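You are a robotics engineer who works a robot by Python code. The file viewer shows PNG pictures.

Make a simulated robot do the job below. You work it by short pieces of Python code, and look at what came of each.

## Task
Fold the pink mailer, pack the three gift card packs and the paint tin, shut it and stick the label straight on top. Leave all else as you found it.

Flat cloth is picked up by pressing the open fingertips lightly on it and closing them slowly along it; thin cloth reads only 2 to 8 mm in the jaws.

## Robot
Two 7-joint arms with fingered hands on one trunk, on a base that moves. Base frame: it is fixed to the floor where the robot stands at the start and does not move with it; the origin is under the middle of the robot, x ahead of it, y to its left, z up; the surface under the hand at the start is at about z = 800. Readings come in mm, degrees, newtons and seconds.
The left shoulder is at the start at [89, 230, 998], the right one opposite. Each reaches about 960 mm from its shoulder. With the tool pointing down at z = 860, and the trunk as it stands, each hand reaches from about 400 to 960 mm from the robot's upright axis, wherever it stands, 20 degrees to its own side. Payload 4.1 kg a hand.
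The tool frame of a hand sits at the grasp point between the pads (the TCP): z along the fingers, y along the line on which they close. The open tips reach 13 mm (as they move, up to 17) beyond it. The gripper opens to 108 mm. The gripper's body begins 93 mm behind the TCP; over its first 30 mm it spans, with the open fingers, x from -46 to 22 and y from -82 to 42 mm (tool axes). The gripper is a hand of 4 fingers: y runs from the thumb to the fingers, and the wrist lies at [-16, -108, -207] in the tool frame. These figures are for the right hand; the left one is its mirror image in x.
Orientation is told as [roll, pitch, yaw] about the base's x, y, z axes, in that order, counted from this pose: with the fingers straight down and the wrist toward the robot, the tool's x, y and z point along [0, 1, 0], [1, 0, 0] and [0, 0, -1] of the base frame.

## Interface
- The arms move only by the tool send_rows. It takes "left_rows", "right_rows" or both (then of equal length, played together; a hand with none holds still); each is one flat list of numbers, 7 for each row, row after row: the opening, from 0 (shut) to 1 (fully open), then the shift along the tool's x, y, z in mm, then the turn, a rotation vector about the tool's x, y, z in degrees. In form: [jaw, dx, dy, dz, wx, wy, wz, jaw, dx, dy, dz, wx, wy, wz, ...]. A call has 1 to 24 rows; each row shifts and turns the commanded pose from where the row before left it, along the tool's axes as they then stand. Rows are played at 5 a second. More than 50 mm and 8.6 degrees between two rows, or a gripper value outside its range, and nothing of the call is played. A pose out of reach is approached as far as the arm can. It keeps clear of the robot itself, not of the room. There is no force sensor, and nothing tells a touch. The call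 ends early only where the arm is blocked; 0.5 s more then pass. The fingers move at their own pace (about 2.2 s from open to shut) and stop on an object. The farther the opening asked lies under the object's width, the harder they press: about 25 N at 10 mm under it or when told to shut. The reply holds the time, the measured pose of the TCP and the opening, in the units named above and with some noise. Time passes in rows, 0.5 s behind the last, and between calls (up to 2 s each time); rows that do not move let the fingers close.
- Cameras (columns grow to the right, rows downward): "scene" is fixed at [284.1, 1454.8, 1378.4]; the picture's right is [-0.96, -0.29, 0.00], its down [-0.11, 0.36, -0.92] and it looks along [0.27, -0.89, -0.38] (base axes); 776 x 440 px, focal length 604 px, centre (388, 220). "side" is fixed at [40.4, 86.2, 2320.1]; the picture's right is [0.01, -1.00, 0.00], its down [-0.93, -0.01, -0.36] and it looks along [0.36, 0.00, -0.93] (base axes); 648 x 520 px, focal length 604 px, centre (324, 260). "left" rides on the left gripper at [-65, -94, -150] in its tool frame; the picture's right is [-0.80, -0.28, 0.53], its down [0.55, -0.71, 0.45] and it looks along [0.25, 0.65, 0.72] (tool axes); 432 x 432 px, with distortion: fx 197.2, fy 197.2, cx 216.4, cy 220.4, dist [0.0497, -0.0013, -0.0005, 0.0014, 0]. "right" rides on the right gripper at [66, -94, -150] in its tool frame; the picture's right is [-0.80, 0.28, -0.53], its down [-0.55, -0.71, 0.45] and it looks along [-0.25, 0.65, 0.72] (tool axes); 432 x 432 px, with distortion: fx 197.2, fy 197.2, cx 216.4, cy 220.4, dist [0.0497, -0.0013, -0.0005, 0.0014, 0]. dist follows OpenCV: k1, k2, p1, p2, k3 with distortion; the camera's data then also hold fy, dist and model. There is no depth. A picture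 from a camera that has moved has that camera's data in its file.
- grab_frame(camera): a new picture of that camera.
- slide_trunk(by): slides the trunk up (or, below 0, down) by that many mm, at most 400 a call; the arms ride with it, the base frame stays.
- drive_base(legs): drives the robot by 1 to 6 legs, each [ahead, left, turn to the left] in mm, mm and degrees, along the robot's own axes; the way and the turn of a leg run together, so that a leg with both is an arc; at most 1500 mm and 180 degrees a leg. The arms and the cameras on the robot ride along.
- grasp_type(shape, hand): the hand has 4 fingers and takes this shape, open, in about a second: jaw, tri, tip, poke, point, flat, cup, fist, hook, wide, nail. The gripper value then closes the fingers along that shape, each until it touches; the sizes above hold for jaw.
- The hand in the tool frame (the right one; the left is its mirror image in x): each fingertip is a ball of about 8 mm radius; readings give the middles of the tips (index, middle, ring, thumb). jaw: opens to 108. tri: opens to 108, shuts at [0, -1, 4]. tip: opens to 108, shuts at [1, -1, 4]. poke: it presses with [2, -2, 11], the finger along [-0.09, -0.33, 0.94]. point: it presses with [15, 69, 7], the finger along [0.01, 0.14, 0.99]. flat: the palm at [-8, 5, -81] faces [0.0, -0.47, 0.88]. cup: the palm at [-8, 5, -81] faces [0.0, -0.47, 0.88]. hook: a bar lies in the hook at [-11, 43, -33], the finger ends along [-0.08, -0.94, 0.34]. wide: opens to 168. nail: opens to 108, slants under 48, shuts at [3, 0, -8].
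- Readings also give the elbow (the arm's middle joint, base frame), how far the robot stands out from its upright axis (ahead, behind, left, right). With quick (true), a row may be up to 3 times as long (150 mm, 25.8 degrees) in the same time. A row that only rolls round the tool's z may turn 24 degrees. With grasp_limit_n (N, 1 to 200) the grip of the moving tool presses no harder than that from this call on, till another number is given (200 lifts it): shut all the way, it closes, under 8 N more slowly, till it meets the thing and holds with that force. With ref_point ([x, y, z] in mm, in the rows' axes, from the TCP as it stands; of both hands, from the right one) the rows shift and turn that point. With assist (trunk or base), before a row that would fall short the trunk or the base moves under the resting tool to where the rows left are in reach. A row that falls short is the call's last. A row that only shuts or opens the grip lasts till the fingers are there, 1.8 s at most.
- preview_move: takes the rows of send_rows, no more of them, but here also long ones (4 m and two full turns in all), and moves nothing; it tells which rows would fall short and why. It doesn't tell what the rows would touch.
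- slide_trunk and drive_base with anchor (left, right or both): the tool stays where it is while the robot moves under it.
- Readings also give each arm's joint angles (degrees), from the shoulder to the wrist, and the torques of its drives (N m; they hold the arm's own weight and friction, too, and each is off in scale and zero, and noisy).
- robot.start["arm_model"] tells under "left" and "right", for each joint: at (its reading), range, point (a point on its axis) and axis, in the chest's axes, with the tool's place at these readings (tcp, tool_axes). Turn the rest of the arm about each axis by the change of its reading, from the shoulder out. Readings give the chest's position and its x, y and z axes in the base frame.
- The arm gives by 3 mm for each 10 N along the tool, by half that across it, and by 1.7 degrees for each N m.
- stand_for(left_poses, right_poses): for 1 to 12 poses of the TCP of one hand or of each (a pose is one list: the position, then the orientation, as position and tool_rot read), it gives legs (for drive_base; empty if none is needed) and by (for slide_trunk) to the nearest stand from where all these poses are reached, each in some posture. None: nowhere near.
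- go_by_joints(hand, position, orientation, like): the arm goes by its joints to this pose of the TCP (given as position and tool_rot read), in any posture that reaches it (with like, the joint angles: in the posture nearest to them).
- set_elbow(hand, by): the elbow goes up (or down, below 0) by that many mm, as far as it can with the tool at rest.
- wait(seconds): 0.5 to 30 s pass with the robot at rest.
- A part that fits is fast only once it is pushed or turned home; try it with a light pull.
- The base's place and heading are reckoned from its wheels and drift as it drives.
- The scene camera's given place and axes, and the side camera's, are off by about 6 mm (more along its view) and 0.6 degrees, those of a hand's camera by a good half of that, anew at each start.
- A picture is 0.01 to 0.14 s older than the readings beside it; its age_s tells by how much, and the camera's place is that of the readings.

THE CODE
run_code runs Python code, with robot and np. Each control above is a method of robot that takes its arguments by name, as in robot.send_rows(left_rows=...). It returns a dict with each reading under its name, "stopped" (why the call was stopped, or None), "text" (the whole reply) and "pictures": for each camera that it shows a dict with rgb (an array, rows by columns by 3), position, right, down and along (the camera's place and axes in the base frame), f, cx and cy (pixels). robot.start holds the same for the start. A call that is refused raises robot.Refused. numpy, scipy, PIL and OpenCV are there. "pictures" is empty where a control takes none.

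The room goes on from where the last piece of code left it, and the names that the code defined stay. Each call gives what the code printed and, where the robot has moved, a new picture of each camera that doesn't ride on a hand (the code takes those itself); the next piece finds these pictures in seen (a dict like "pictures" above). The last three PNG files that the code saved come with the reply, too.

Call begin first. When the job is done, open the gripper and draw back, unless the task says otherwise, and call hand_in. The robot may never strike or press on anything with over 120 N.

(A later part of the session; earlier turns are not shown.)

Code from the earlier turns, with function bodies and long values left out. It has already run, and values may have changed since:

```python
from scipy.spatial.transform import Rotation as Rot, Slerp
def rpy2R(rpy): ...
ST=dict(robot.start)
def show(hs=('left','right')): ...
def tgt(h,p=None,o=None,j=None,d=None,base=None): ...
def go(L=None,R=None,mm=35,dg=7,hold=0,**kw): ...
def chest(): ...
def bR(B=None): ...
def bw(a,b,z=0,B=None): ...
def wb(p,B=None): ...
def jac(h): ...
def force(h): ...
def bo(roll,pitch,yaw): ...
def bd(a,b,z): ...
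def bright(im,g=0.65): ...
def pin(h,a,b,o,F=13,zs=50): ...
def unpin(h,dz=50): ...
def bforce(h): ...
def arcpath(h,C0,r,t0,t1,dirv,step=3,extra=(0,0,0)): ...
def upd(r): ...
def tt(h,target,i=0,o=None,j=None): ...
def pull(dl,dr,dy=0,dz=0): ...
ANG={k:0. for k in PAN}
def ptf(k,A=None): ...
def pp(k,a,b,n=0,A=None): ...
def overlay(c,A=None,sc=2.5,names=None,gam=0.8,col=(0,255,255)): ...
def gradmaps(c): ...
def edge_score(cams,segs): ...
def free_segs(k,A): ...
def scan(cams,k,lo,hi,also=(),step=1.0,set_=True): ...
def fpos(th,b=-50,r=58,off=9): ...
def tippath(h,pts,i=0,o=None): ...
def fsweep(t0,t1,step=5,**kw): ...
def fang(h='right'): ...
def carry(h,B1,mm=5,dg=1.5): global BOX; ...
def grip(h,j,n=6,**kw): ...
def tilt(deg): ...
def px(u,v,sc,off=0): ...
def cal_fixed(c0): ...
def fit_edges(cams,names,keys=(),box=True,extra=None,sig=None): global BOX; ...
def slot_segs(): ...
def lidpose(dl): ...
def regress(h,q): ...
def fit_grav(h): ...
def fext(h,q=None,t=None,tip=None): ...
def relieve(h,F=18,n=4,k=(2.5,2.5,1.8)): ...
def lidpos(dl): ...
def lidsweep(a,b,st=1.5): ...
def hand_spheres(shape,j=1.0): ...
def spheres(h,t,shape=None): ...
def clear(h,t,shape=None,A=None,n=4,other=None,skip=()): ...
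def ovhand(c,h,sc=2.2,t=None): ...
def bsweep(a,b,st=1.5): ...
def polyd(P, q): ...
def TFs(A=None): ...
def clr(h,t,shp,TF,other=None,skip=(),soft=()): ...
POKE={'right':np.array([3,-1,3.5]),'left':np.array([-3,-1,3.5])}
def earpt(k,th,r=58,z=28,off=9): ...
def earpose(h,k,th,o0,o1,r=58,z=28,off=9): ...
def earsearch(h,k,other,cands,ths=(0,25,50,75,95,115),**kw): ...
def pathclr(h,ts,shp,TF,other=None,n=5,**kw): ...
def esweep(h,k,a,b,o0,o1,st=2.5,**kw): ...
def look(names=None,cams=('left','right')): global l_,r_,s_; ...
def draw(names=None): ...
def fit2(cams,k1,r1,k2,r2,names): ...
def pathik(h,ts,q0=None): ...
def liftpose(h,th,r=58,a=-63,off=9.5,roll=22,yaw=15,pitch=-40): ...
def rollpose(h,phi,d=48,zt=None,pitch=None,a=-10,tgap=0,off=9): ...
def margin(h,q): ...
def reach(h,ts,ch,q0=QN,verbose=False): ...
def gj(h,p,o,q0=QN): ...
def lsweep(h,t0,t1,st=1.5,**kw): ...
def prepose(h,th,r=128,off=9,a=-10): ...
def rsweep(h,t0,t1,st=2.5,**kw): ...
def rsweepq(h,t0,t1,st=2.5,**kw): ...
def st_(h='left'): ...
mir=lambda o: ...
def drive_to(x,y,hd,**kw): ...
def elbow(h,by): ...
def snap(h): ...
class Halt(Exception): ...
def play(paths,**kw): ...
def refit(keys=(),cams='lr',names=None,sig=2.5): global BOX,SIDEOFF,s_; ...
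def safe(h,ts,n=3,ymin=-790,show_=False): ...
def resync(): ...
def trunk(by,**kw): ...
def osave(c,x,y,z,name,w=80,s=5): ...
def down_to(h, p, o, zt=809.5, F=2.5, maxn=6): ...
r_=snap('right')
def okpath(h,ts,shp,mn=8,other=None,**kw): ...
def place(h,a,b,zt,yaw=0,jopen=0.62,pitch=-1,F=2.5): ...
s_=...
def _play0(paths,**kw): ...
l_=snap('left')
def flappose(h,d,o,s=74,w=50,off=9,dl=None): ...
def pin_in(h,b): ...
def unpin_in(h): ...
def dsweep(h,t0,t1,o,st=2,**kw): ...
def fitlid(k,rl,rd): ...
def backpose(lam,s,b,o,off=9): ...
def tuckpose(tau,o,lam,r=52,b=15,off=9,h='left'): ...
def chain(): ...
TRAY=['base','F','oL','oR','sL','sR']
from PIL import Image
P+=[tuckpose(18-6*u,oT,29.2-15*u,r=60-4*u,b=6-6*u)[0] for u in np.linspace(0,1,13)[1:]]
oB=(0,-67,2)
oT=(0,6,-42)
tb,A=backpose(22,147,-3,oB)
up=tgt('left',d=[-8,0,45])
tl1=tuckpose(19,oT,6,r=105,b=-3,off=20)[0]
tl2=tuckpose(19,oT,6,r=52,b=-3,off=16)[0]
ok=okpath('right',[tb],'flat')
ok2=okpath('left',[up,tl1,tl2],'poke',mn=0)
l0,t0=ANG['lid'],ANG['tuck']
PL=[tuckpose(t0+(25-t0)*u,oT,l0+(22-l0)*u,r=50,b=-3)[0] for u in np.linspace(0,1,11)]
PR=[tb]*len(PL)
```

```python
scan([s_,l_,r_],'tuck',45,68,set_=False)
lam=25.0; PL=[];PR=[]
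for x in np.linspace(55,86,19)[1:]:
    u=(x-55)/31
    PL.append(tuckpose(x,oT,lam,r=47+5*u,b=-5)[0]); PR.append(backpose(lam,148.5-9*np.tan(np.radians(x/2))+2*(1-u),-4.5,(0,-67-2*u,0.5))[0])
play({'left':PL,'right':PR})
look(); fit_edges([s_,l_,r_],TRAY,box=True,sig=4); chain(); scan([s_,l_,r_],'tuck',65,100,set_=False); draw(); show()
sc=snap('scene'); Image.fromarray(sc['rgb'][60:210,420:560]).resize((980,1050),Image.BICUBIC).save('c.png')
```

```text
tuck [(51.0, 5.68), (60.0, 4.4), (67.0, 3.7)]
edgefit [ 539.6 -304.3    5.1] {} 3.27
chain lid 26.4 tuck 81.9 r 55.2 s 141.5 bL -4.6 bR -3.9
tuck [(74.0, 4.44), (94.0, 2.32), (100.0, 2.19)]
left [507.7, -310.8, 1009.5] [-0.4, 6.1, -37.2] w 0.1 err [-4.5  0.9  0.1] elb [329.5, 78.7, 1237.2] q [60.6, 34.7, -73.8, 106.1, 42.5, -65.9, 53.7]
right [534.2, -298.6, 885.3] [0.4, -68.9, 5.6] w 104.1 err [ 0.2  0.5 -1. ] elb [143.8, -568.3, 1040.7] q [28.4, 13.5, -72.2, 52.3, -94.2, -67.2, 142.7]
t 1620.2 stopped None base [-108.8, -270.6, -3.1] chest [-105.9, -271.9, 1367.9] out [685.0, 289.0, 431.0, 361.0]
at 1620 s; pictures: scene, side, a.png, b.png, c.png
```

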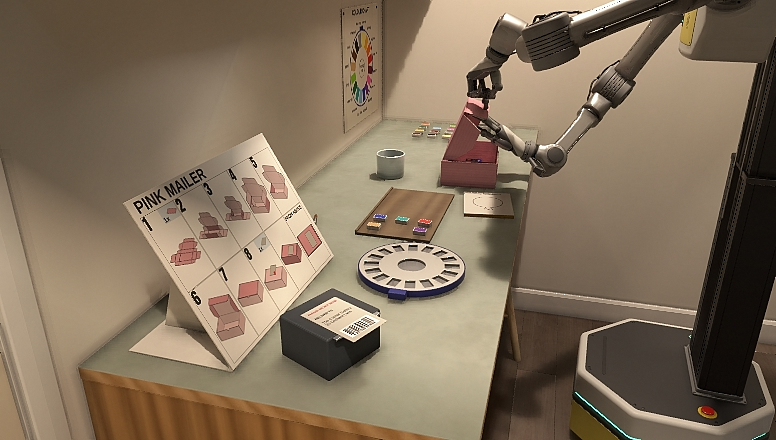

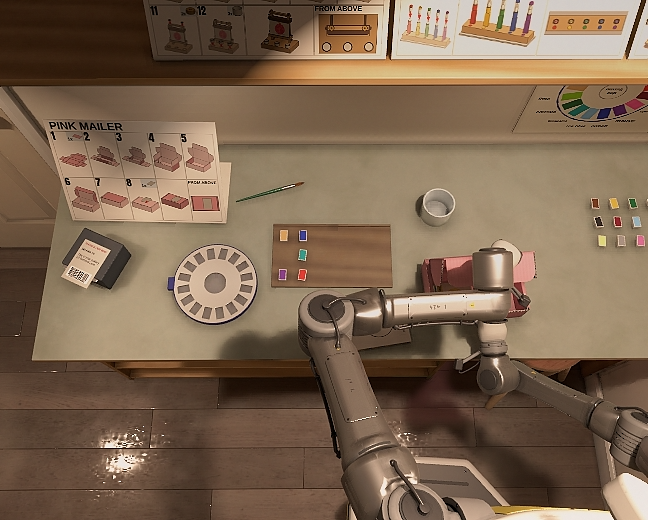

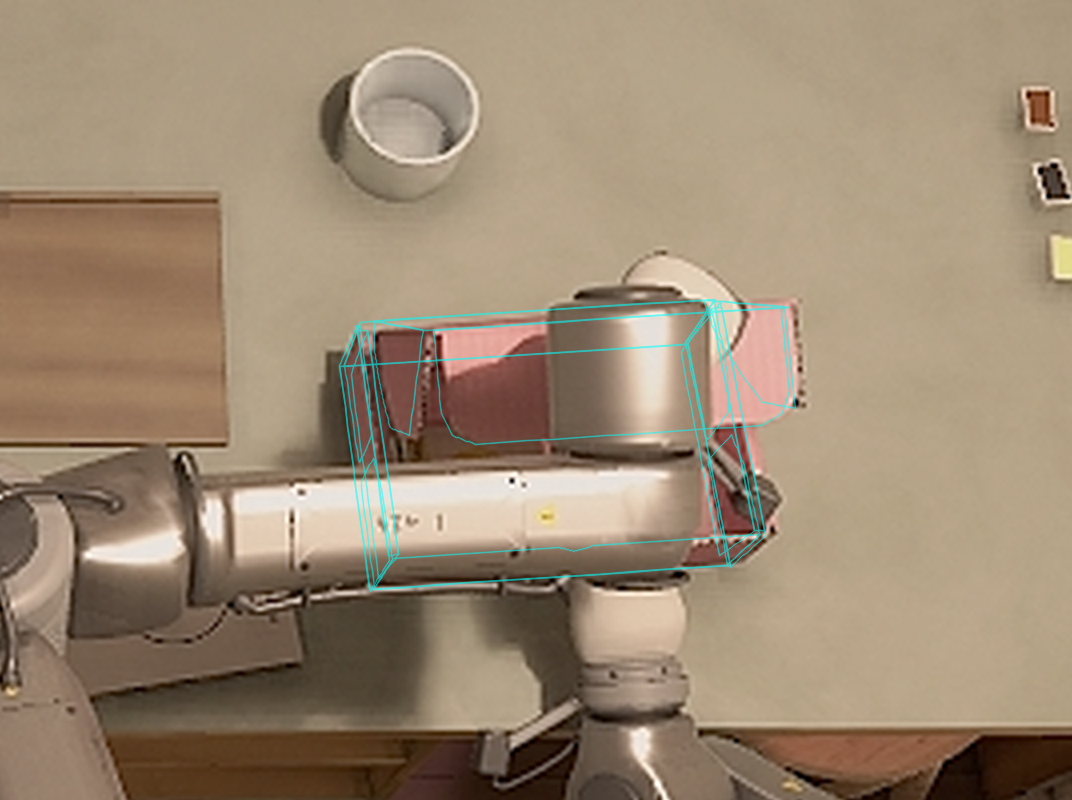

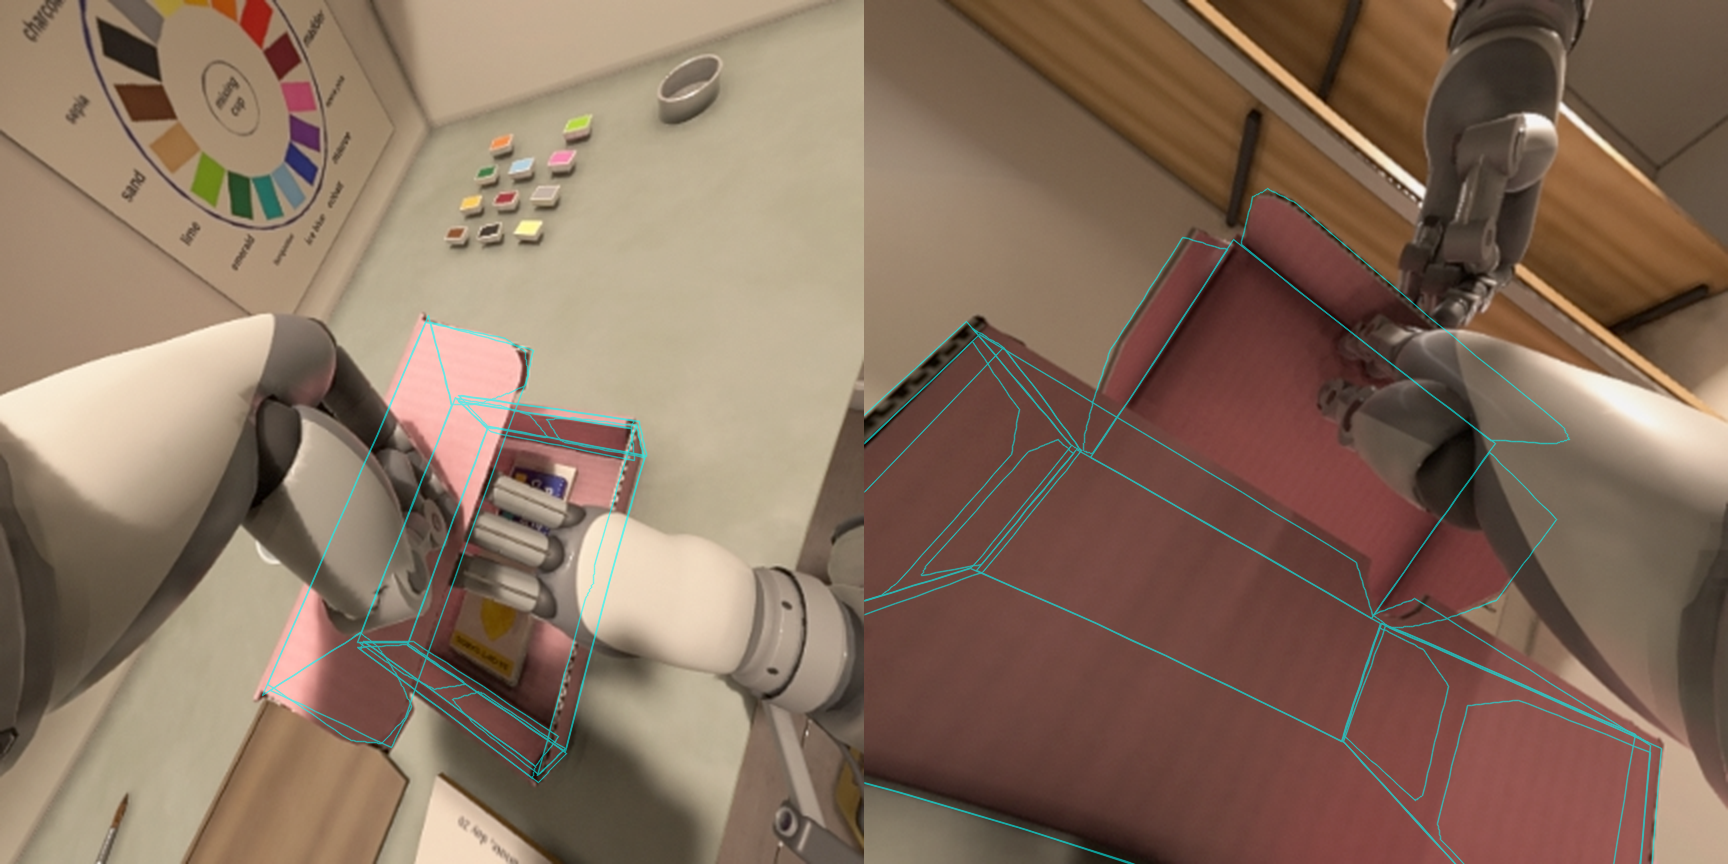

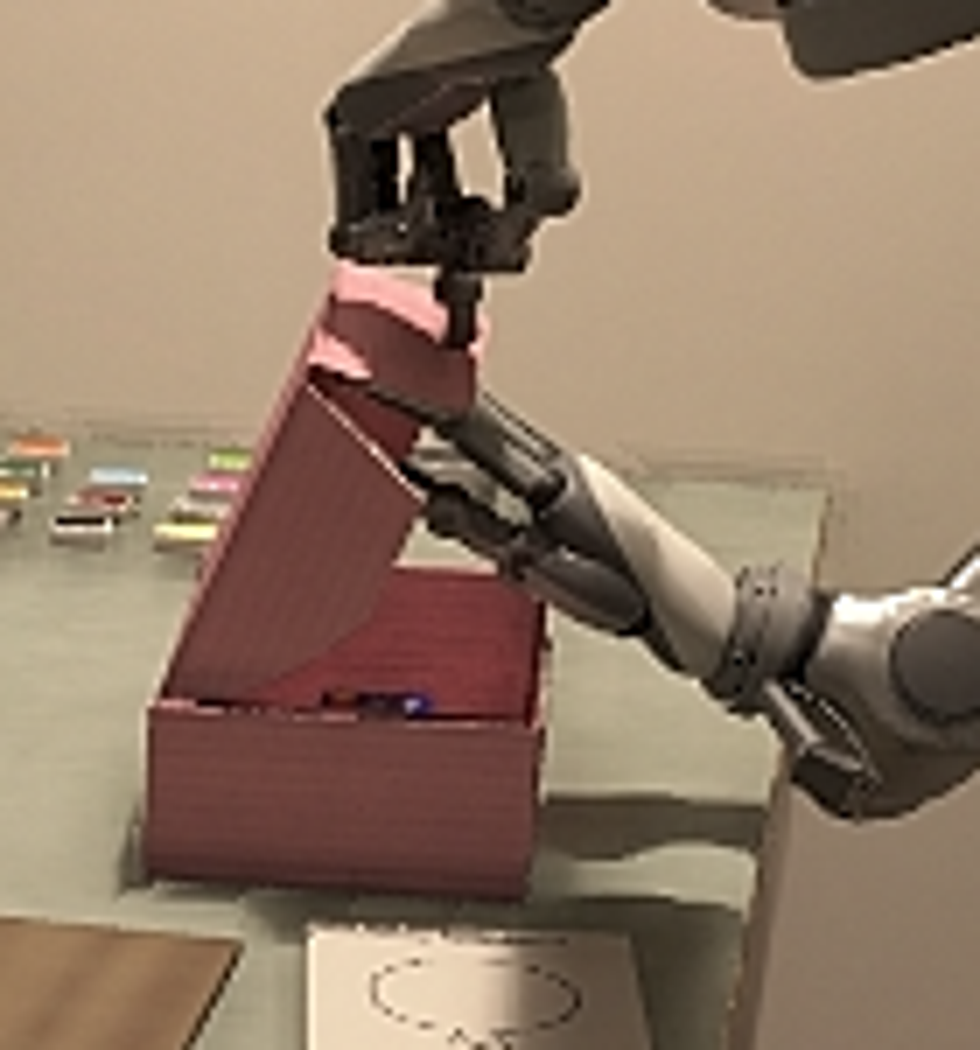

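```python
lam=26.5; PL=[];PR=[]; cs=[]
for u in np.linspace(0,1,15)[1:]:
    x=84+17*max(0,(u-0.15)/0.85)
    tL,A=tuckpose(x,oT,lam,r=50-3*u,b=-5); tR,_=backpose(lam,141-23*min(1,u*1.25),-4,(0,-69+10*u,0.5),off=9.5+u)
    PL.append(tL);PR.append(tR); cs.append(clr('right',tR,'flat',TFs(A),skip=[('lid','mT'),('tuck','mT')]))
print([(round(c[0]),c[1],c[2]) for c in cs], clr('left',PL[-1],'poke',TFs(A),skip=[('tuck','iT')]))
if min(cs)[0]>1:
    play({'left':PL,'right':PR})
look(); fit_edges([s_,l_,r_],TRAY,box=True,sig=4); chain(); scan([s_,l_,r_],'tuck',80,115,set_=False); draw(); show()
sc=snap('scene'); Image.fromarray(sc['rgb'][60:210,420:560]).resize((980,1050),Image.BICUBIC).save('c.png')
```

```text
[(9, 'F', 'tMP'), (8, 'F', 'tMP'), (7, 'F', 'tMP'), (7, 'F', 'tMP'), (6, 'F', 'tMP'), (5, 'F', 'tMP'), (5, 'F', 'tMP'), (4, 'F', 'tMP'), (3, 'F', 'tMP'), (3, 'F', 'tMP'), (2, 'F', 'tMP'), (3, 'F', 'tMP'), (5, 'F', 'tMP'), (6, 'tuck', 'mPIP')] (np.float64(12.729506655054589), 'tuck', 'iDIP')
edgefit [ 539.4 -306.1    5.1] {} 3.88
chain lid 26.6 tuck 102.8 r 46.5 s 112.6 bL -3.4 bR -2.5
tuck [(99.0, 5.1), (84.0, 4.72), (112.0, 3.36)]
left [519.7, -310.3, 994.9] [0.2, 6.3, -36.9] w 0.1 err [-0.6 -0.6 -1.3] elb [328.0, 71.5, 1234.7] q [60.7, 33.7, -75.0, 102.5, 42.1, -63.9, 52.8]
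right [523.1, -299.3, 869.9] [-0.5, -58.8, 6.0] w 104.1 err [ 1.  -0.7  0.5] elb [127.7, -584.0, 1036.5] q [25.3, 15.6, -70.0, 60.8, -86.7, -59.2, 132.4]
t 1623.5 stopped None base [-108.8, -270.6, -3.1] chest [-105.2, -271.1, 1368.9] out [698.0, 289.0, 425.0, 380.0]
at 1623 s; pictures: scene, side, a.png, b.png, c.png
```

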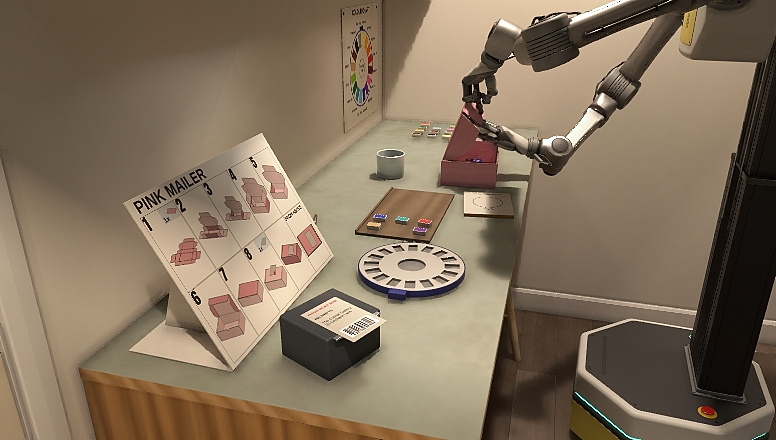

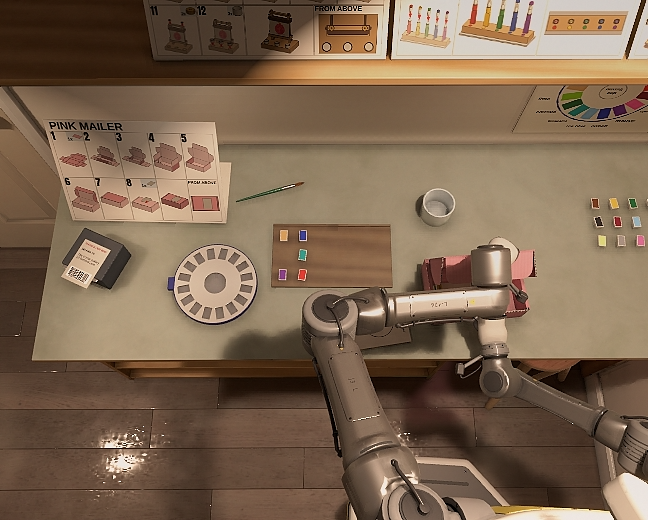

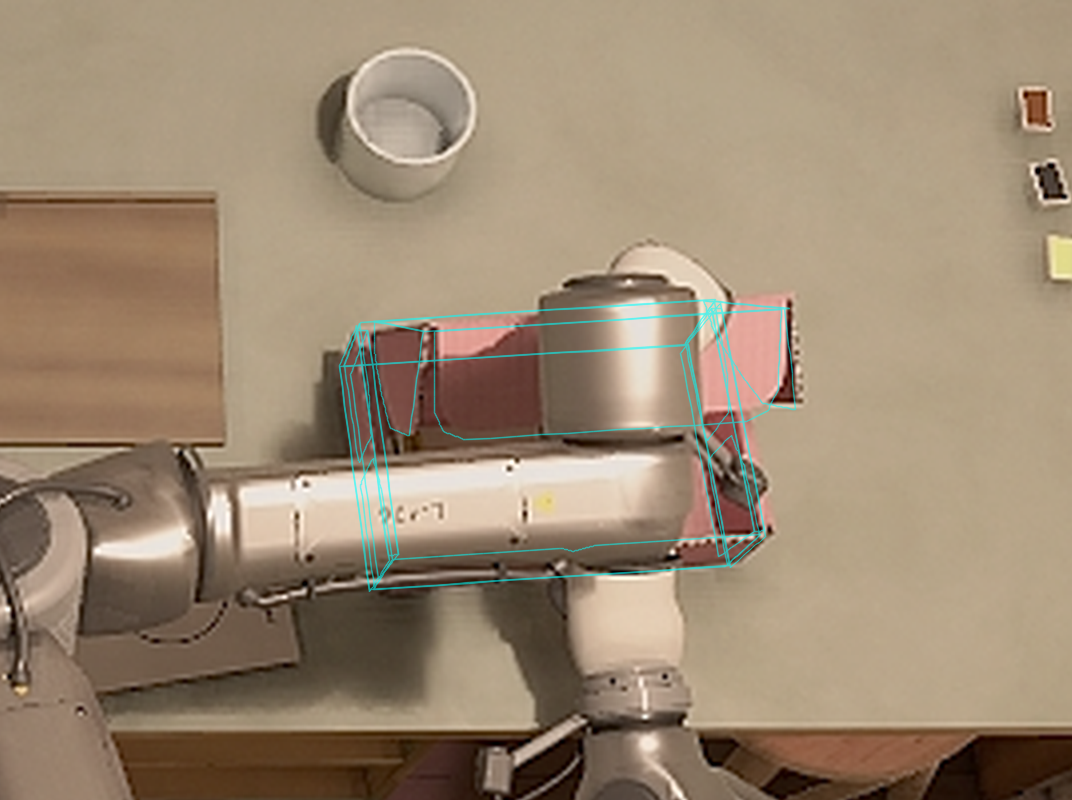

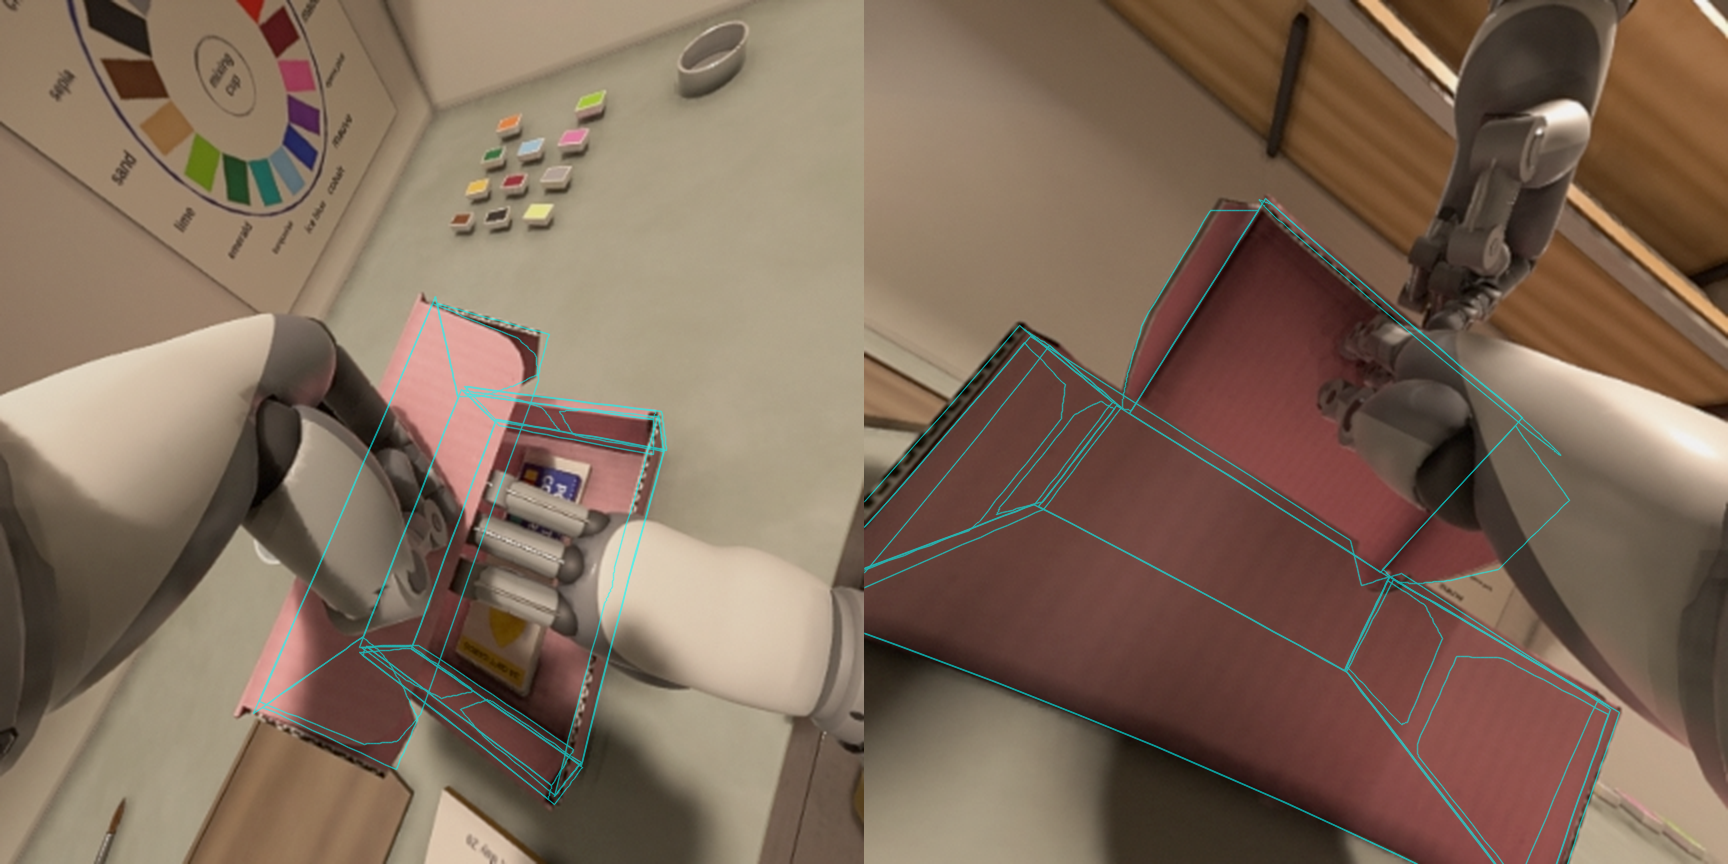

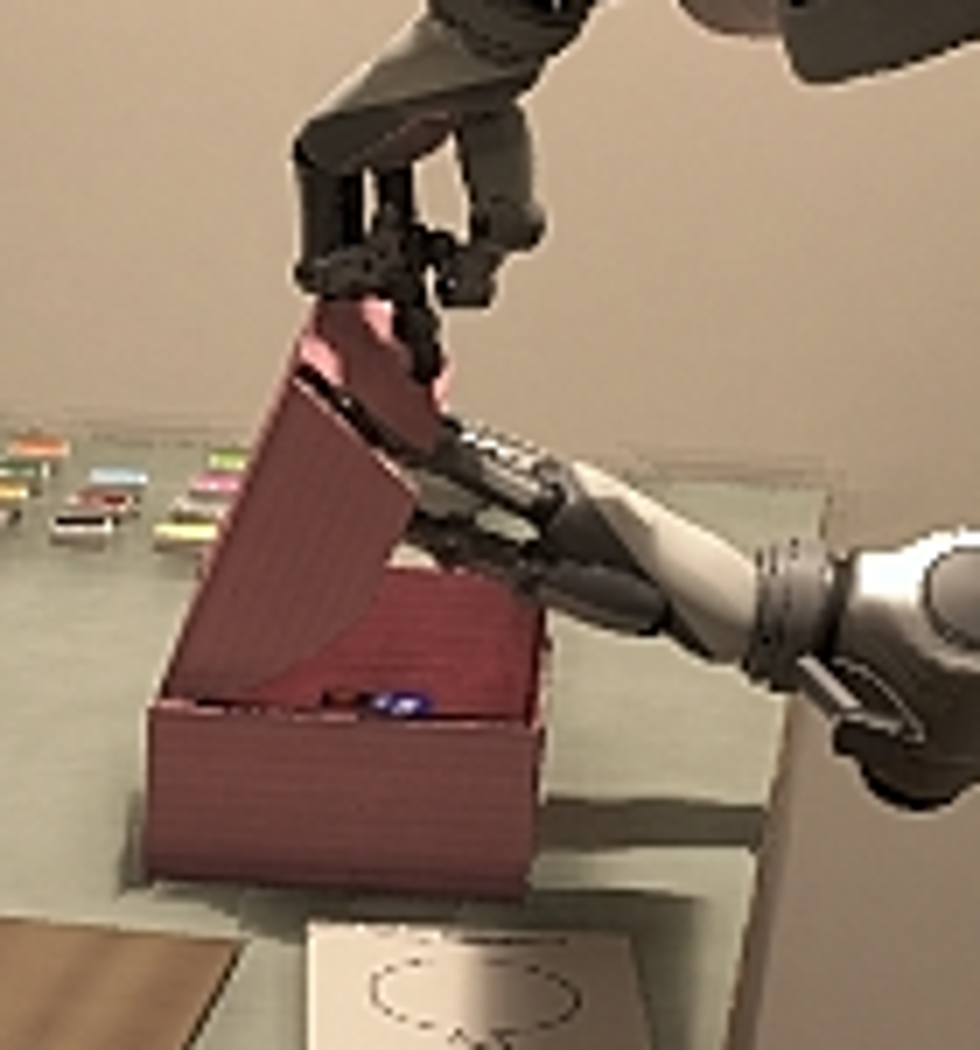

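```python
P=[tuckpose(101-36*u,oT,24-11*u,r=45,b=-4)[0] for u in np.linspace(0,1,11)[1:]]
P+=[tuckpose(65,oT,13,r=45,b=-4,off=o_)[0] for o_ in (16,26,40)]
play({'left':P})
ANG['lid']=12;ANG['tuck']=72
t1=tgt('right',d=bR()@np.array([-30,0,8.])); t2=tgt('right',bw(-120,-10,120),bo(0,-45,4))
print(okpath('right',[t1,t2],'flat'))
go(R=t1,mm=10); go(R=t2,mm=20)
look(); fit_edges([s_,l_,r_],TRAY,box=True,sig=2); scan([s_,l_,r_],'lid',4,25,also=('dL','dR')); scan([s_,l_,r_],'tuck',55,95); draw(); show()
```

```text
[(9, 'F', 'tMP'), (29, 'tuck', 'mT')]
right margin (39, [24, 16, -70, 63, -87, -60, 132]) elbow y -673 q6 [-59, -60, -60, -57, -55, -56]
True
edgefit [ 539.7 -307.3    5.3] {} 5.11
lid [(14.0, 4.23), (24.0, 3.1)]
tuck [(68.0, 4.66), (85.0, 3.22), (92.0, 3.2)]
left [567.0, -305.7, 1075.2] [-0.3, 5.9, -36.9] w 0.1 err [ 2.5  0.9 -0.7] elb [348.3, 69.5, 1288.9] q [68.7, 35.8, -70.7, 99.6, 53.6, -65.4, 47.1]
right [417.3, -326.8, 921.4] [0.4, -45.1, 9.2] w 104.1 err [-3.5 -0.2  1.4] elb [44.9, -672.1, 1030.5] q [13.8, 28.4, -68.3, 98.3, -66.3, -54.7, 100.8]
t 1629.1 stopped None base [-108.8, -270.6, -3.1] chest [-105.3, -272.6, 1367.2] out [744.0, 289.0, 425.0, 467.0]
at 1629 s; pictures: scene, side, a.png, b.png
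```

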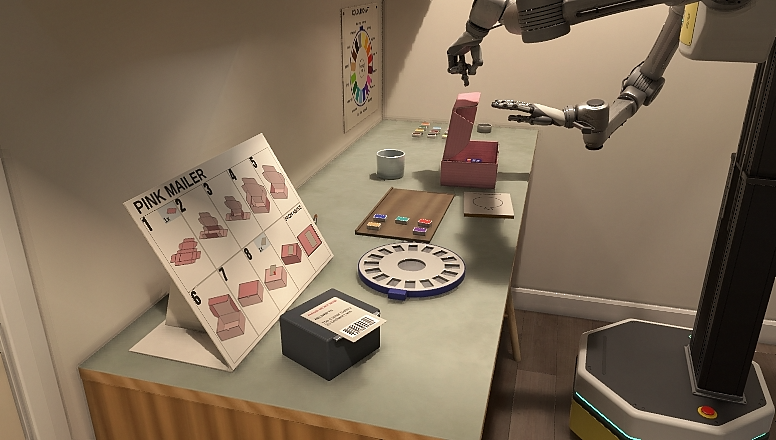

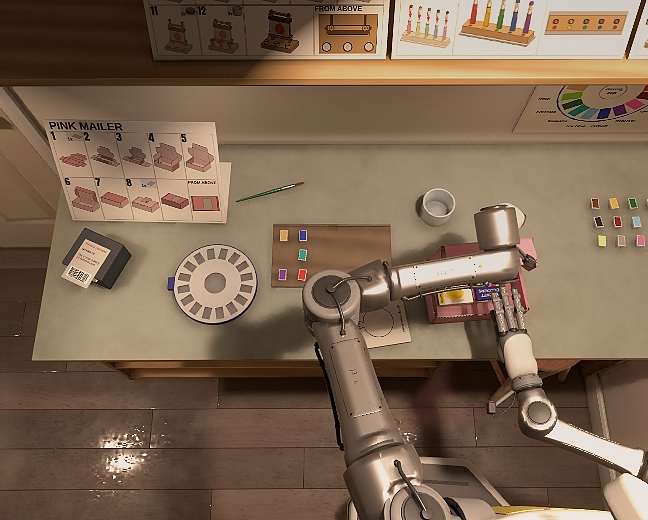

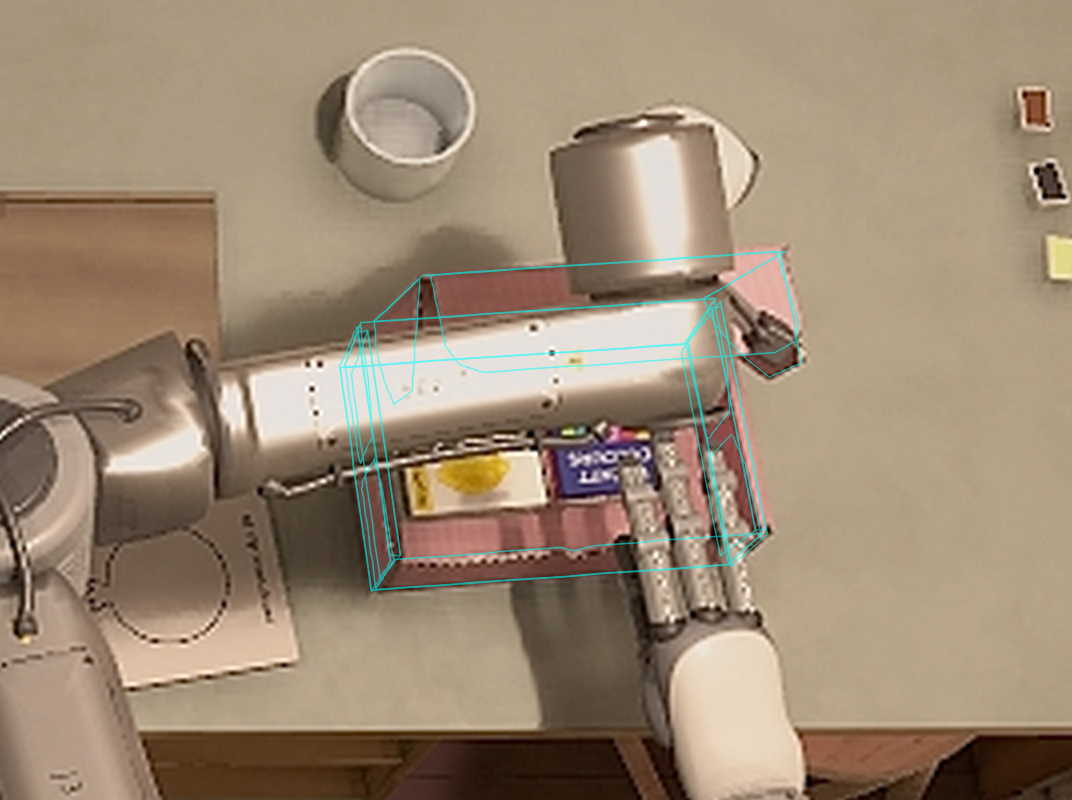

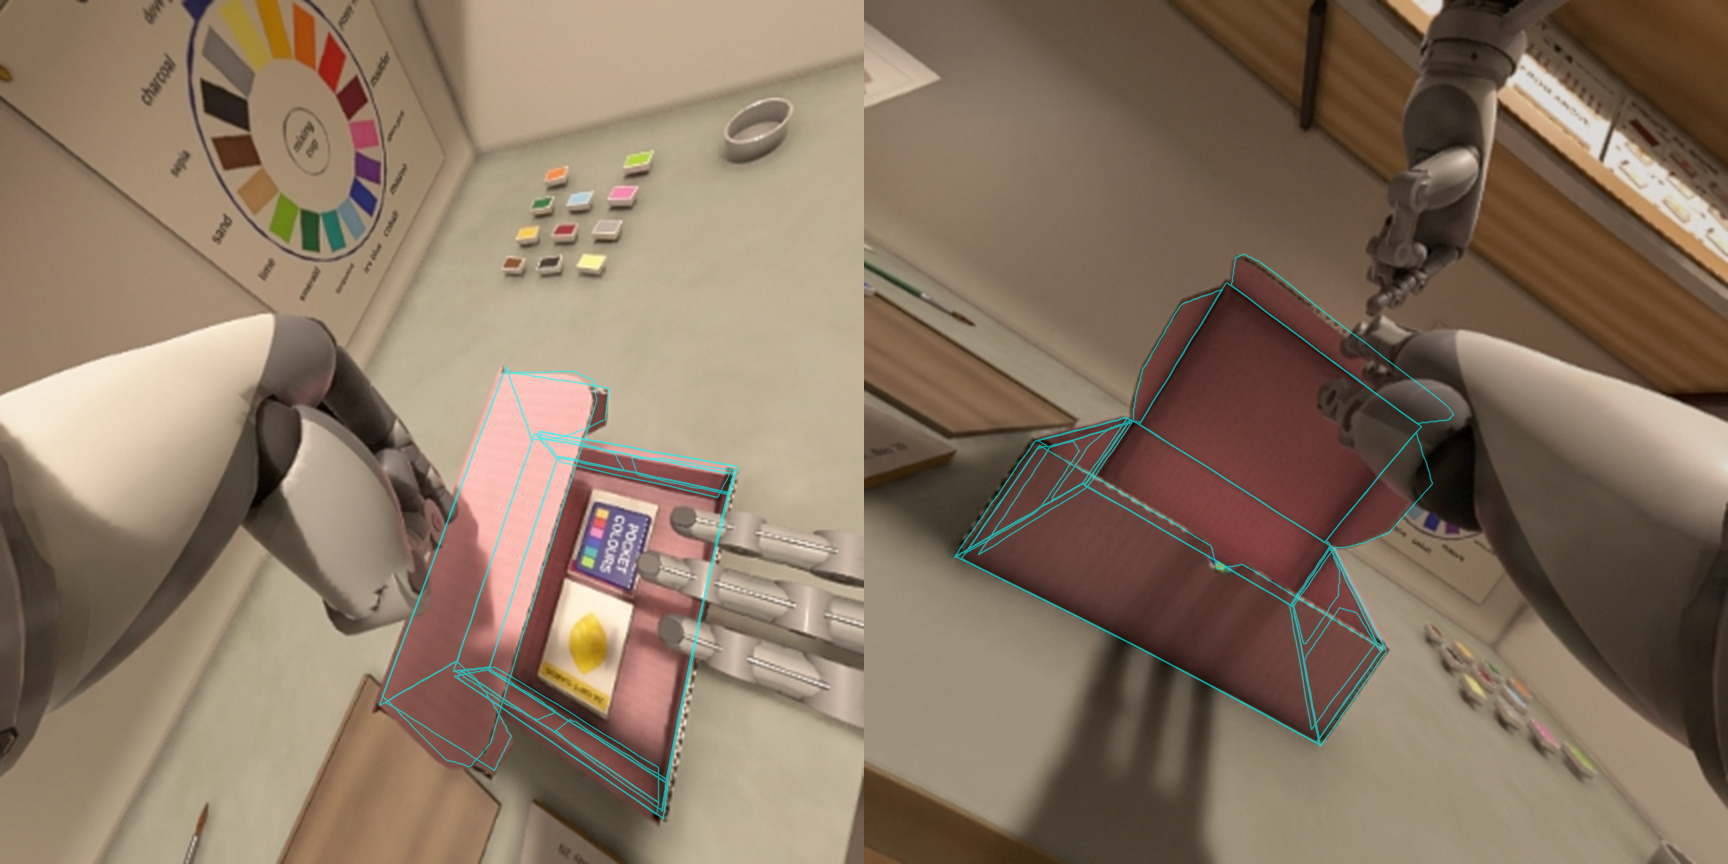

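```python
from scipy.optimize import least_squares
ANG['lid']=13.; ANG['tuck']=70.
def jawtips(j):
    w=8+54*j
    return np.array([[-9,w-0.5*j,4],[10,w,4],[28,w,0],[7*j-1*(1-j),-w,2.5]],float)
def plane(k,A):
    a0=150.5 if k=='lid' else 301
    o=pp(k,a0,0,0,A); return o,pp(k,a0+1,0,0,A)-o,pp(k,a0,0,-1,A)-o   # origin, along, outward normal
def forkpose(lid,tau,r,j,yaw=-22,b=8,JT=None,s=None,pitch=None,offl=9,offt=9):
    A=dict(ANG);A['lid']=lid;A['tuck']=tau
    JT=jawtips(j) if JT is None else JT
    ol,ul,nl=plane('lid',A); ot,ut,nt=plane('tuck',A)
    def P(x):
        R=rpy2R(bo(0,0,0))
        R=bR()@Rot.from_euler('y',x[2],degrees=True).as_matrix()@Rot.from_euler('z',yaw,degrees=True).as_matrix()@bR().T@R
        p=bw(x[0],b,x[1]); return p,R,JT@R.T+p
    def f(x):
        p,R,T=P(x); d=(T[:3]-ol)@nl; i=d.argmin()
        if s is None: return [d[i]-offl,(T[3]-ot)@nt-offt,(T[3]-ot)@ut-r]
        return [d[i]-offl,(T[1]-ol)@ul-s,x[2]-pitch]
    x=least_squares(f,[-10,150,0]).x; p,R,T=P(x)
    info=dict(pitch=round(x[2],1),s=np.round((T[:3]-ol)@ul).tolist(),r=round((T[3]-ot)@ut),dt=round((T[3]-ot)@nt,1),th=np.round(wb(T[3])).tolist())
    return [p,R,j],A,info
ch=chest(); q0=ST['left_joint angles']; SK=[('lid','iT'),('lid','mT'),('lid','rT'),('tuck','tT')]
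for lid,s_1,pt in ((13,132,10),(22,132,10),(33,132,10)):
    t,A,i=forkpose(lid,70,0,1.0,s=s_1,pitch=pt); c=clr('left',t,'jaw',TFs(A),skip=SK[:3]); print(lid,i,round(c[0]),c[1:],reach('left',[t],ch,q0,True))
for lid,s_1,pt in ((33,132,10),(42,122,10)):
    t,A,i=forkpose(lid,70,0,0.66,s=s_1,pitch=pt); c=clr('left',t,'jaw',TFs(A),skip=SK[:3]); print(lid,i,round(c[0]),c[1:],reach('left',[t],ch,q0,True))
for lid,tau,r in ((46,70,48),(52,80,47),(58,92,46),(63,102,45),(68,102,43),(72,100,38)):
    t,A,i=forkpose(lid,tau,r,0.66); c=clr('left',t,'jaw',TFs(A),skip=SK); print(lid,tau,i,round(c[0]),c[1:],reach('left',[t],ch,q0,True),wb(pp('tuck',369,0,-1.5,A)).round(1))
def blockpose(o,b=-25,z=38,gap=0.5):
    R=rpy2R(bo(*o)); p=pp('B',77.3+z,b,-(9.2+gap),ANG); return [p-R@POKE['right'],R,1.0]
OL=spheres('left',forkpose(58,92,46,0.66)[0],'jaw')
for o in [(0,0,60),(0,-15,75),(0,-30,90),(-15,-20,75),(15,-20,75),(0,-20,100),(-20,-10,60),(20,-10,60),(0,10,45)]:
    t=blockpose(o); c=min(clr('right',t,'poke',TFs(dict(ANG,lid=l)),OL,skip=[('B','iT'),('B','iDIP')]) for l in (13,50,90))
    print(o,round(c[0]),c[1:],reach('right',[t],ch,[25,20,-55,90,-20,-70,50],True))
```

```text
13 {'pitch': np.float64(10.0), 's': [135.0, 132.0, 133.0], 'r': 95, 'dt': np.float64(-10.4), 'th': [-40.0, 38.0, 228.0]} 10 ('tuck', 'iT') (43, [([63, 32, -71, 98, 45, -72, 68], [339, 59, 1242])])
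22 {'pitch': np.float64(10.0), 's': [136.0, 132.0, 132.0], 'r': 93, 'dt': np.float64(7.6), 'th': [-61.0, 38.0, 226.0]} 9 ('tuck', 'iT') (41, [([61, 33, -71, 102, 43, -74, 70], [335, 64, 1235])])
33 {'pitch': np.float64(10.0), 's': [137.0, 132.0, 131.0], 'r': 88, 'dt': np.float64(28.8), 'th': [-86.0, 38.0, 217.0]} 8 ('tuck', 'iT') (38, [([59, 33, -72, 106, 41, -76, 73], [328, 69, 1223])])
33 {'pitch': np.float64(10.0), 's': [137.0, 132.0, 131.0], 'r': 57, 'dt': np.float64(17.5), 'th': [-54.0, 28.0, 212.0]} 7 ('tuck', 'tT') (41, [([60, 32, -71, 102, 42, -74, 71], [330, 65, 1226])])
42 {'pitch': np.float64(10.0), 's': [128.0, 122.0, 120.0], 'r': 49, 'dt': np.float64(19.5), 'th': [-66.0, 28.0, 193.0]} 9 ('tuck', 'tT') (41, [([58, 32, -72, 103, 39, -74, 72], [323, 66, 1212])])
46 70 {'pitch': np.float64(3.5), 's': [120.0, 114.0, 112.0], 'r': 48, 'dt': np.float64(9.0), 'th': [-69.0, 28.0, 174.0]} 17 ('lid', 'iDIP') (40, [([54, 31, -73, 104, 27, -74, 74], [309, 67, 1187])]) [-84.7  -0.  158.9]
52 80 {'pitch': np.float64(-5.4), 's': [114.0, 109.0, 107.0], 'r': 47, 'dt': np.float64(9.0), 'th': [-75.0, 28.0, 150.0]} 17 ('lid', 'iDIP') (39, [([49, 29, -75, 105, 12, -74, 76], [288, 67, 1155])]) [-86.2  -0.  131.1]
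58 92 {'pitch': np.float64(-13.1), 's': [106.0, 101.0, 100.0], 'r': 46, 'dt': np.float64(9.0), 'th': [-75.0, 28.0, 127.0]} 16 ('lid', 'iDIP') (42, [([45, 28, -78, 102, -1, -73, 79], [269, 65, 1131])]) [-80.4   0.  104.1]
63 102 {'pitch': np.float64(-17.6), 's': [98.0, 93.0, 91.0], 'r': 45, 'dt': np.float64(9.0), 'th': [-72.0, 28.0, 109.0]} 16 ('lid', 'iDIP') (44, [([43, 27, -80, 100, -8, -71, 81], [260, 63, 1119])]) [-71.6   0.   85. ]
68 102 {'pitch': np.float64(-20.5), 's': [96.0, 91.0, 89.0], 'r': 43, 'dt': np.float64(9.0), 'th': [-74.0, 28.0, 98.0]} 14 ('F', 'tT') (44, [([42, 27, -81, 98, -13, -71, 83], [254, 62, 1112])]) [-72.    0.   71.7]
72 100 {'pitch': np.float64(-19.5), 's': [94.0, 89.0, 86.0], 'r': 38, 'dt': np.float64(9.0), 'th': [-75.0, 28.0, 92.0]} 9 ('F', 'tT') (45, [([42, 26, -81, 97, -13, -70, 83], [252, 61, 1111])]) [-73.8  -0.   61.5]
(0, 0, 60) -28 ('lid', 'flange') (26, [([54, 3, -29, 34, 61, -55, -54], [284, -484, 1162])])
(0, -15, 75) -20 ('lid', 'cmc') (-18, [([59, 6, -28, 21, 90, -60, -89], [302, -495, 1191])])
(0, -30, 90) -10 ('B', 'tMP') (-67, [([57, 7, -14, 21, 90, -75, -105], [298, -512, 1183])])
(-15, -20, 75) -20 ('lid', 'palm3') (28, [([44, 5, -12, 45, 71, -56, -90], [243, -516, 1110])])
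(15, -20, 75) -10 ('lid', 'tMP') (-63, [([59, 7, -22, 21, 90, -70, -84], [303, -504, 1191])])
(0, -20, 100) -6 ('lid', 'iPIP') (-73, [([60, 7, -27, 21, 90, -76, -105], [307, -497, 1200])])
(-20, -10, 60) -23 ('tuck', 'wrist') (48, [([58, 25, -96, 56, 6, -1, 49], [285, -607, 1185])])
(20, -10, 60) -14 ('lid', 'tMP') (-42, [([60, 7, -30, 21, 90, -62, -66], [305, -497, 1195])])
(0, 10, 45) -23 ('lid', 'flange') (25, [([56, 2, -39, 35, 50, -54, -26], [284, -471, 1164])])
at 1629 s; pictures: none, as the robot has not moved
```

```python
OL=spheres('left',forkpose(46,70,48,0.66,b=-25)[0],'jaw')+spheres('left',forkpose(63,102,45,0.66,b=-25)[0],'jaw')
for dz in (-70,):
  ch2=ch+np.array([0,0,dz])
  for o in [(0,0,60),(0,-15,75),(0,-30,90),(-15,-20,75),(-25,-20,75),(-25,-30,80),(-15,-35,85),(-20,-10,60),(-30,-15,60),(-30,-25,65),(-10,-25,80)]:
    t=blockpose(o,b=-25,z=45); c=min(clr('right',t,'poke',TFs(dict(ANG,lid=l)),OL,skip=[('B','iT'),('B','iDIP')]) for l in (46,90))
    print(dz,o,round(c[0]),c[1:],reach('right',[t],ch2,[35,20,-35,70,40,-50,-30],True))
  print(reach('left',[forkpose(13,70,0,1.0,s=132,pitch=8,b=-25)[0],forkpose(46,70,48,0.66,b=-25)[0],forkpose(68,102,43,0.66,b=-25)[0]],ch2,q0,True))
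```

```text
Traceback (most recent call last):
  File "code185", line 3, in <module>
    ch2=ch+np.array([0,0,dz])
        ~~^~~~~~~~~~~~~~~~~~~
ValueError: setting an array element with a sequence. The requested array has an inhomogeneous shape after 2 dimensions. The detected shape was (2, 3) + inhomogeneous part.
at 1629 s; pictures: none, as the robot has not moved
```

```python
def chdz(dz):
    c=chest(); return (np.array(c[0])+np.array([0,0,dz]),c[1])
for dz in (-70,):
  ch2=chdz(dz)
  for o in [(0,0,60),(0,-15,75),(0,-30,90),(-15,-20,75),(-25,-20,75),(-25,-30,80),(-15,-35,85),(-20,-10,60),(-30,-15,60),(-30,-25,65),(-10,-25,80)]:
    t=blockpose(o,b=-25,z=45); c=min(clr('right',t,'poke',TFs(dict(ANG,lid=l)),OL,skip=[('B','iT'),('B','iDIP')]) for l in (46,90))
    print(dz,o,round(c[0]),c[1:],reach('right',[t],ch2,[35,20,-35,70,40,-50,-30],True))
  print(reach('left',[forkpose(13,70,0,1.0,s=132,pitch=8,b=-25)[0],forkpose(46,70,48,0.66,b=-25)[0],forkpose(68,102,43,0.66,b=-25)[0]],ch2,q0,True))
```

```text
-70 (0, 0, 60) -11 ('lid', 'tIP') (33, [([52, 10, -33, 56, 59, -64, -39], [278, -533, 1083])])
-70 (0, -15, 75) -9 ('lid', 'tMP') (32, [([55, 9, -19, 41, 76, -69, -74], [292, -522, 1103])])
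-70 (0, -30, 90) -9 ('B', 'tMP') (-38, [([61, 9, -12, 21, 90, -80, -100], [314, -514, 1143])])
-70 (-15, -20, 75) -11 ('lid', 'cmc') (36, [([42, 13, -24, 65, 74, -55, -70], [235, -570, 1038])])
-70 (-25, -20, 75) -15 ('lid', 'cmc') (40, [([37, 17, -31, 74, 68, -43, -67], [209, -592, 1019])])
-70 (-25, -30, 80) -19 ('lid', 'palm0') (34, [([36, 11, -15, 66, 81, -54, -89], [208, -564, 1012])])
-70 (-15, -35, 85) -16 ('lid', 'cmc') (31, [([51, 8, -2, 36, 87, -72, -104], [276, -532, 1081])])
-70 (-20, -10, 60) -15 ('lid', 'cmc') (38, [([38, 15, -37, 77, 41, -47, -33], [214, -575, 1019])])
-70 (-30, -15, 60) -34 ('tuck', 'flange') (36, [([32, 13, -36, 80, 28, -38, -33], [178, -570, 990])])
-70 (-30, -25, 65) -30 ('dR', 'flange') (41, [([32, 18, -39, 80, 48, -26, -45], [177, -604, 998])])
-70 (-10, -25, 80) -9 ('lid', 'tMP') (33, [([48, 10, -14, 49, 81, -67, -85], [264, -542, 1067])])
(35, [([69, 31, -69, 99, 48, -77, 70], [358, 35, 1210]), ([63, 30, -74, 107, 35, -79, 77], [342, 43, 1169]), ([55, 27, -87, 105, -3, -80, 88], [311, 40, 1106])])
at 1629 s; pictures: none, as the robot has not moved
```

```python
PT=np.array([15,68,0.])
def blockpose(o,b=-25,z=38,gap=0.5):
    R=rpy2R(bo(*o)); p=pp('B',77.3+z,b,-(9.2+gap),ANG); return [p-R@PT,R,1.0]
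ch2=chdz(-70)
for o in [(0,0,60),(0,0,75),(0,0,90),(0,-15,90),(5,-15,90),(0,-15,100),(-8,-25,95),(-8,-10,95),(-8,0,85),(0,10,70),(0,15,60),(0,-30,90)]:
  for z in (40,55):
    t=blockpose(o,b=-25,z=z); c=min(clr('right',t,'point',TFs(dict(ANG,lid=l)),OL,skip=[('B','iT'),('B','iDIP')]) for l in (46,90))
    print(o,z,round(c[0]),c[1:],reach('right',[t],ch2,[35,20,-35,70,40,-50,-30],True))
```

```text
(0, 0, 60) 40 -16 ('dR', 'tMP') (40, [([46, 17, -31, 64, 61, -67, -41], [255, -587, 1064])])
(0, 0, 60) 55 -11 ('lid', 'tIP') (41, [([46, 18, -31, 66, 61, -68, -39], [256, -591, 1068])])
(0, 0, 75) 40 -11 ('lid', 'tIP') (36, [([56, 13, -27, 42, 70, -72, -67], [297, -542, 1114])])
(0, 0, 75) 55 -2 ('lid', 'iDIP') (37, [([56, 14, -27, 46, 70, -74, -64], [296, -549, 1113])])
(0, 0, 90) 40 0 ('B', 'tIP') (-23, [([68, 11, -43, 21, 90, -73, -89], [329, -502, 1176])])
(0, 0, 90) 55 -1 ('lid', 'iDIP') (-19, [([69, 11, -42, 21, 90, -74, -89], [331, -502, 1184])])
(0, -15, 90) 40 -3 ('B', 'tIP') (-42, [([63, 12, -27, 21, 90, -76, -98], [319, -525, 1154])])
(0, -15, 90) 55 -1 ('lid', 'iDIP') (-38, [([64, 12, -26, 21, 90, -77, -97], [322, -525, 1161])])
(5, -15, 90) 40 1 ('B', 'tIP') (-56, [([63, 12, -28, 21, 90, -78, -95], [320, -524, 1156])])
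(5, -15, 90) 55 1 ('lid', 'iDIP') (-52, [([64, 12, -27, 21, 90, -79, -94], [323, -524, 1163])])
(0, -15, 100) 40 2 ('B', 'iPIP') (-69, [([64, 11, -29, 21, 90, -80, -103], [322, -519, 1161])])
(0, -15, 100) 55 0 ('lid', 'iDIP') (-65, [([65, 12, -29, 21, 90, -81, -102], [325, -519, 1167])])
(-8, -25, 95) 40 -6 ('B', 'iPIP') (-53, [([60, 12, -16, 21, 90, -77, -110], [310, -536, 1137])])
(-8, -25, 95) 55 -3 ('lid', 'iDIP') (-48, [([61, 12, -16, 21, 90, -79, -109], [313, -536, 1144])])
(-8, -10, 95) 40 -4 ('lid', 'iPIP') (-27, [([64, 11, -31, 21, 90, -73, -104], [322, -519, 1161])])
(-8, -10, 95) 55 -3 ('lid', 'iDIP') (-23, [([65, 12, -30, 21, 90, -74, -103], [325, -519, 1168])])
(-8, 0, 85) 40 -8 ('lid', 'tIP') (36, [([57, 13, -28, 42, 71, -72, -80], [299, -540, 1117])])
(-8, 0, 85) 55 -4 ('lid', 'iDIP') (37, [([56, 14, -28, 45, 71, -73, -77], [298, -548, 1117])])
(0, 10, 70) 40 -7 ('B', 'tT') (36, [([56, 13, -34, 51, 62, -74, -50], [294, -545, 1109])])
(0, 10, 70) 55 -1 ('lid', 'iDIP') (37, [([56, 14, -34, 53, 62, -76, -49], [295, -550, 1112])])
(0, 15, 60) 40 -8 ('lid', 'tT') (37, [([53, 14, -37, 58, 54, -76, -34], [285, -551, 1097])])
(0, 15, 60) 55 0 ('lid', 'iDIP') (37, [([54, 15, -36, 60, 54, -78, -32], [287, -555, 1100])])
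(0, -30, 90) 40 -2 ('B', 'iPIP') (-68, [([58, 12, -12, 21, 90, -80, -104], [306, -540, 1130])])
(0, -30, 90) 55 -2 ('B', 'tIP') (-63, [([59, 12, -12, 21, 90, -81, -103], [309, -540, 1136])])
at 1629 s; pictures: none, as the robot has not moved
```

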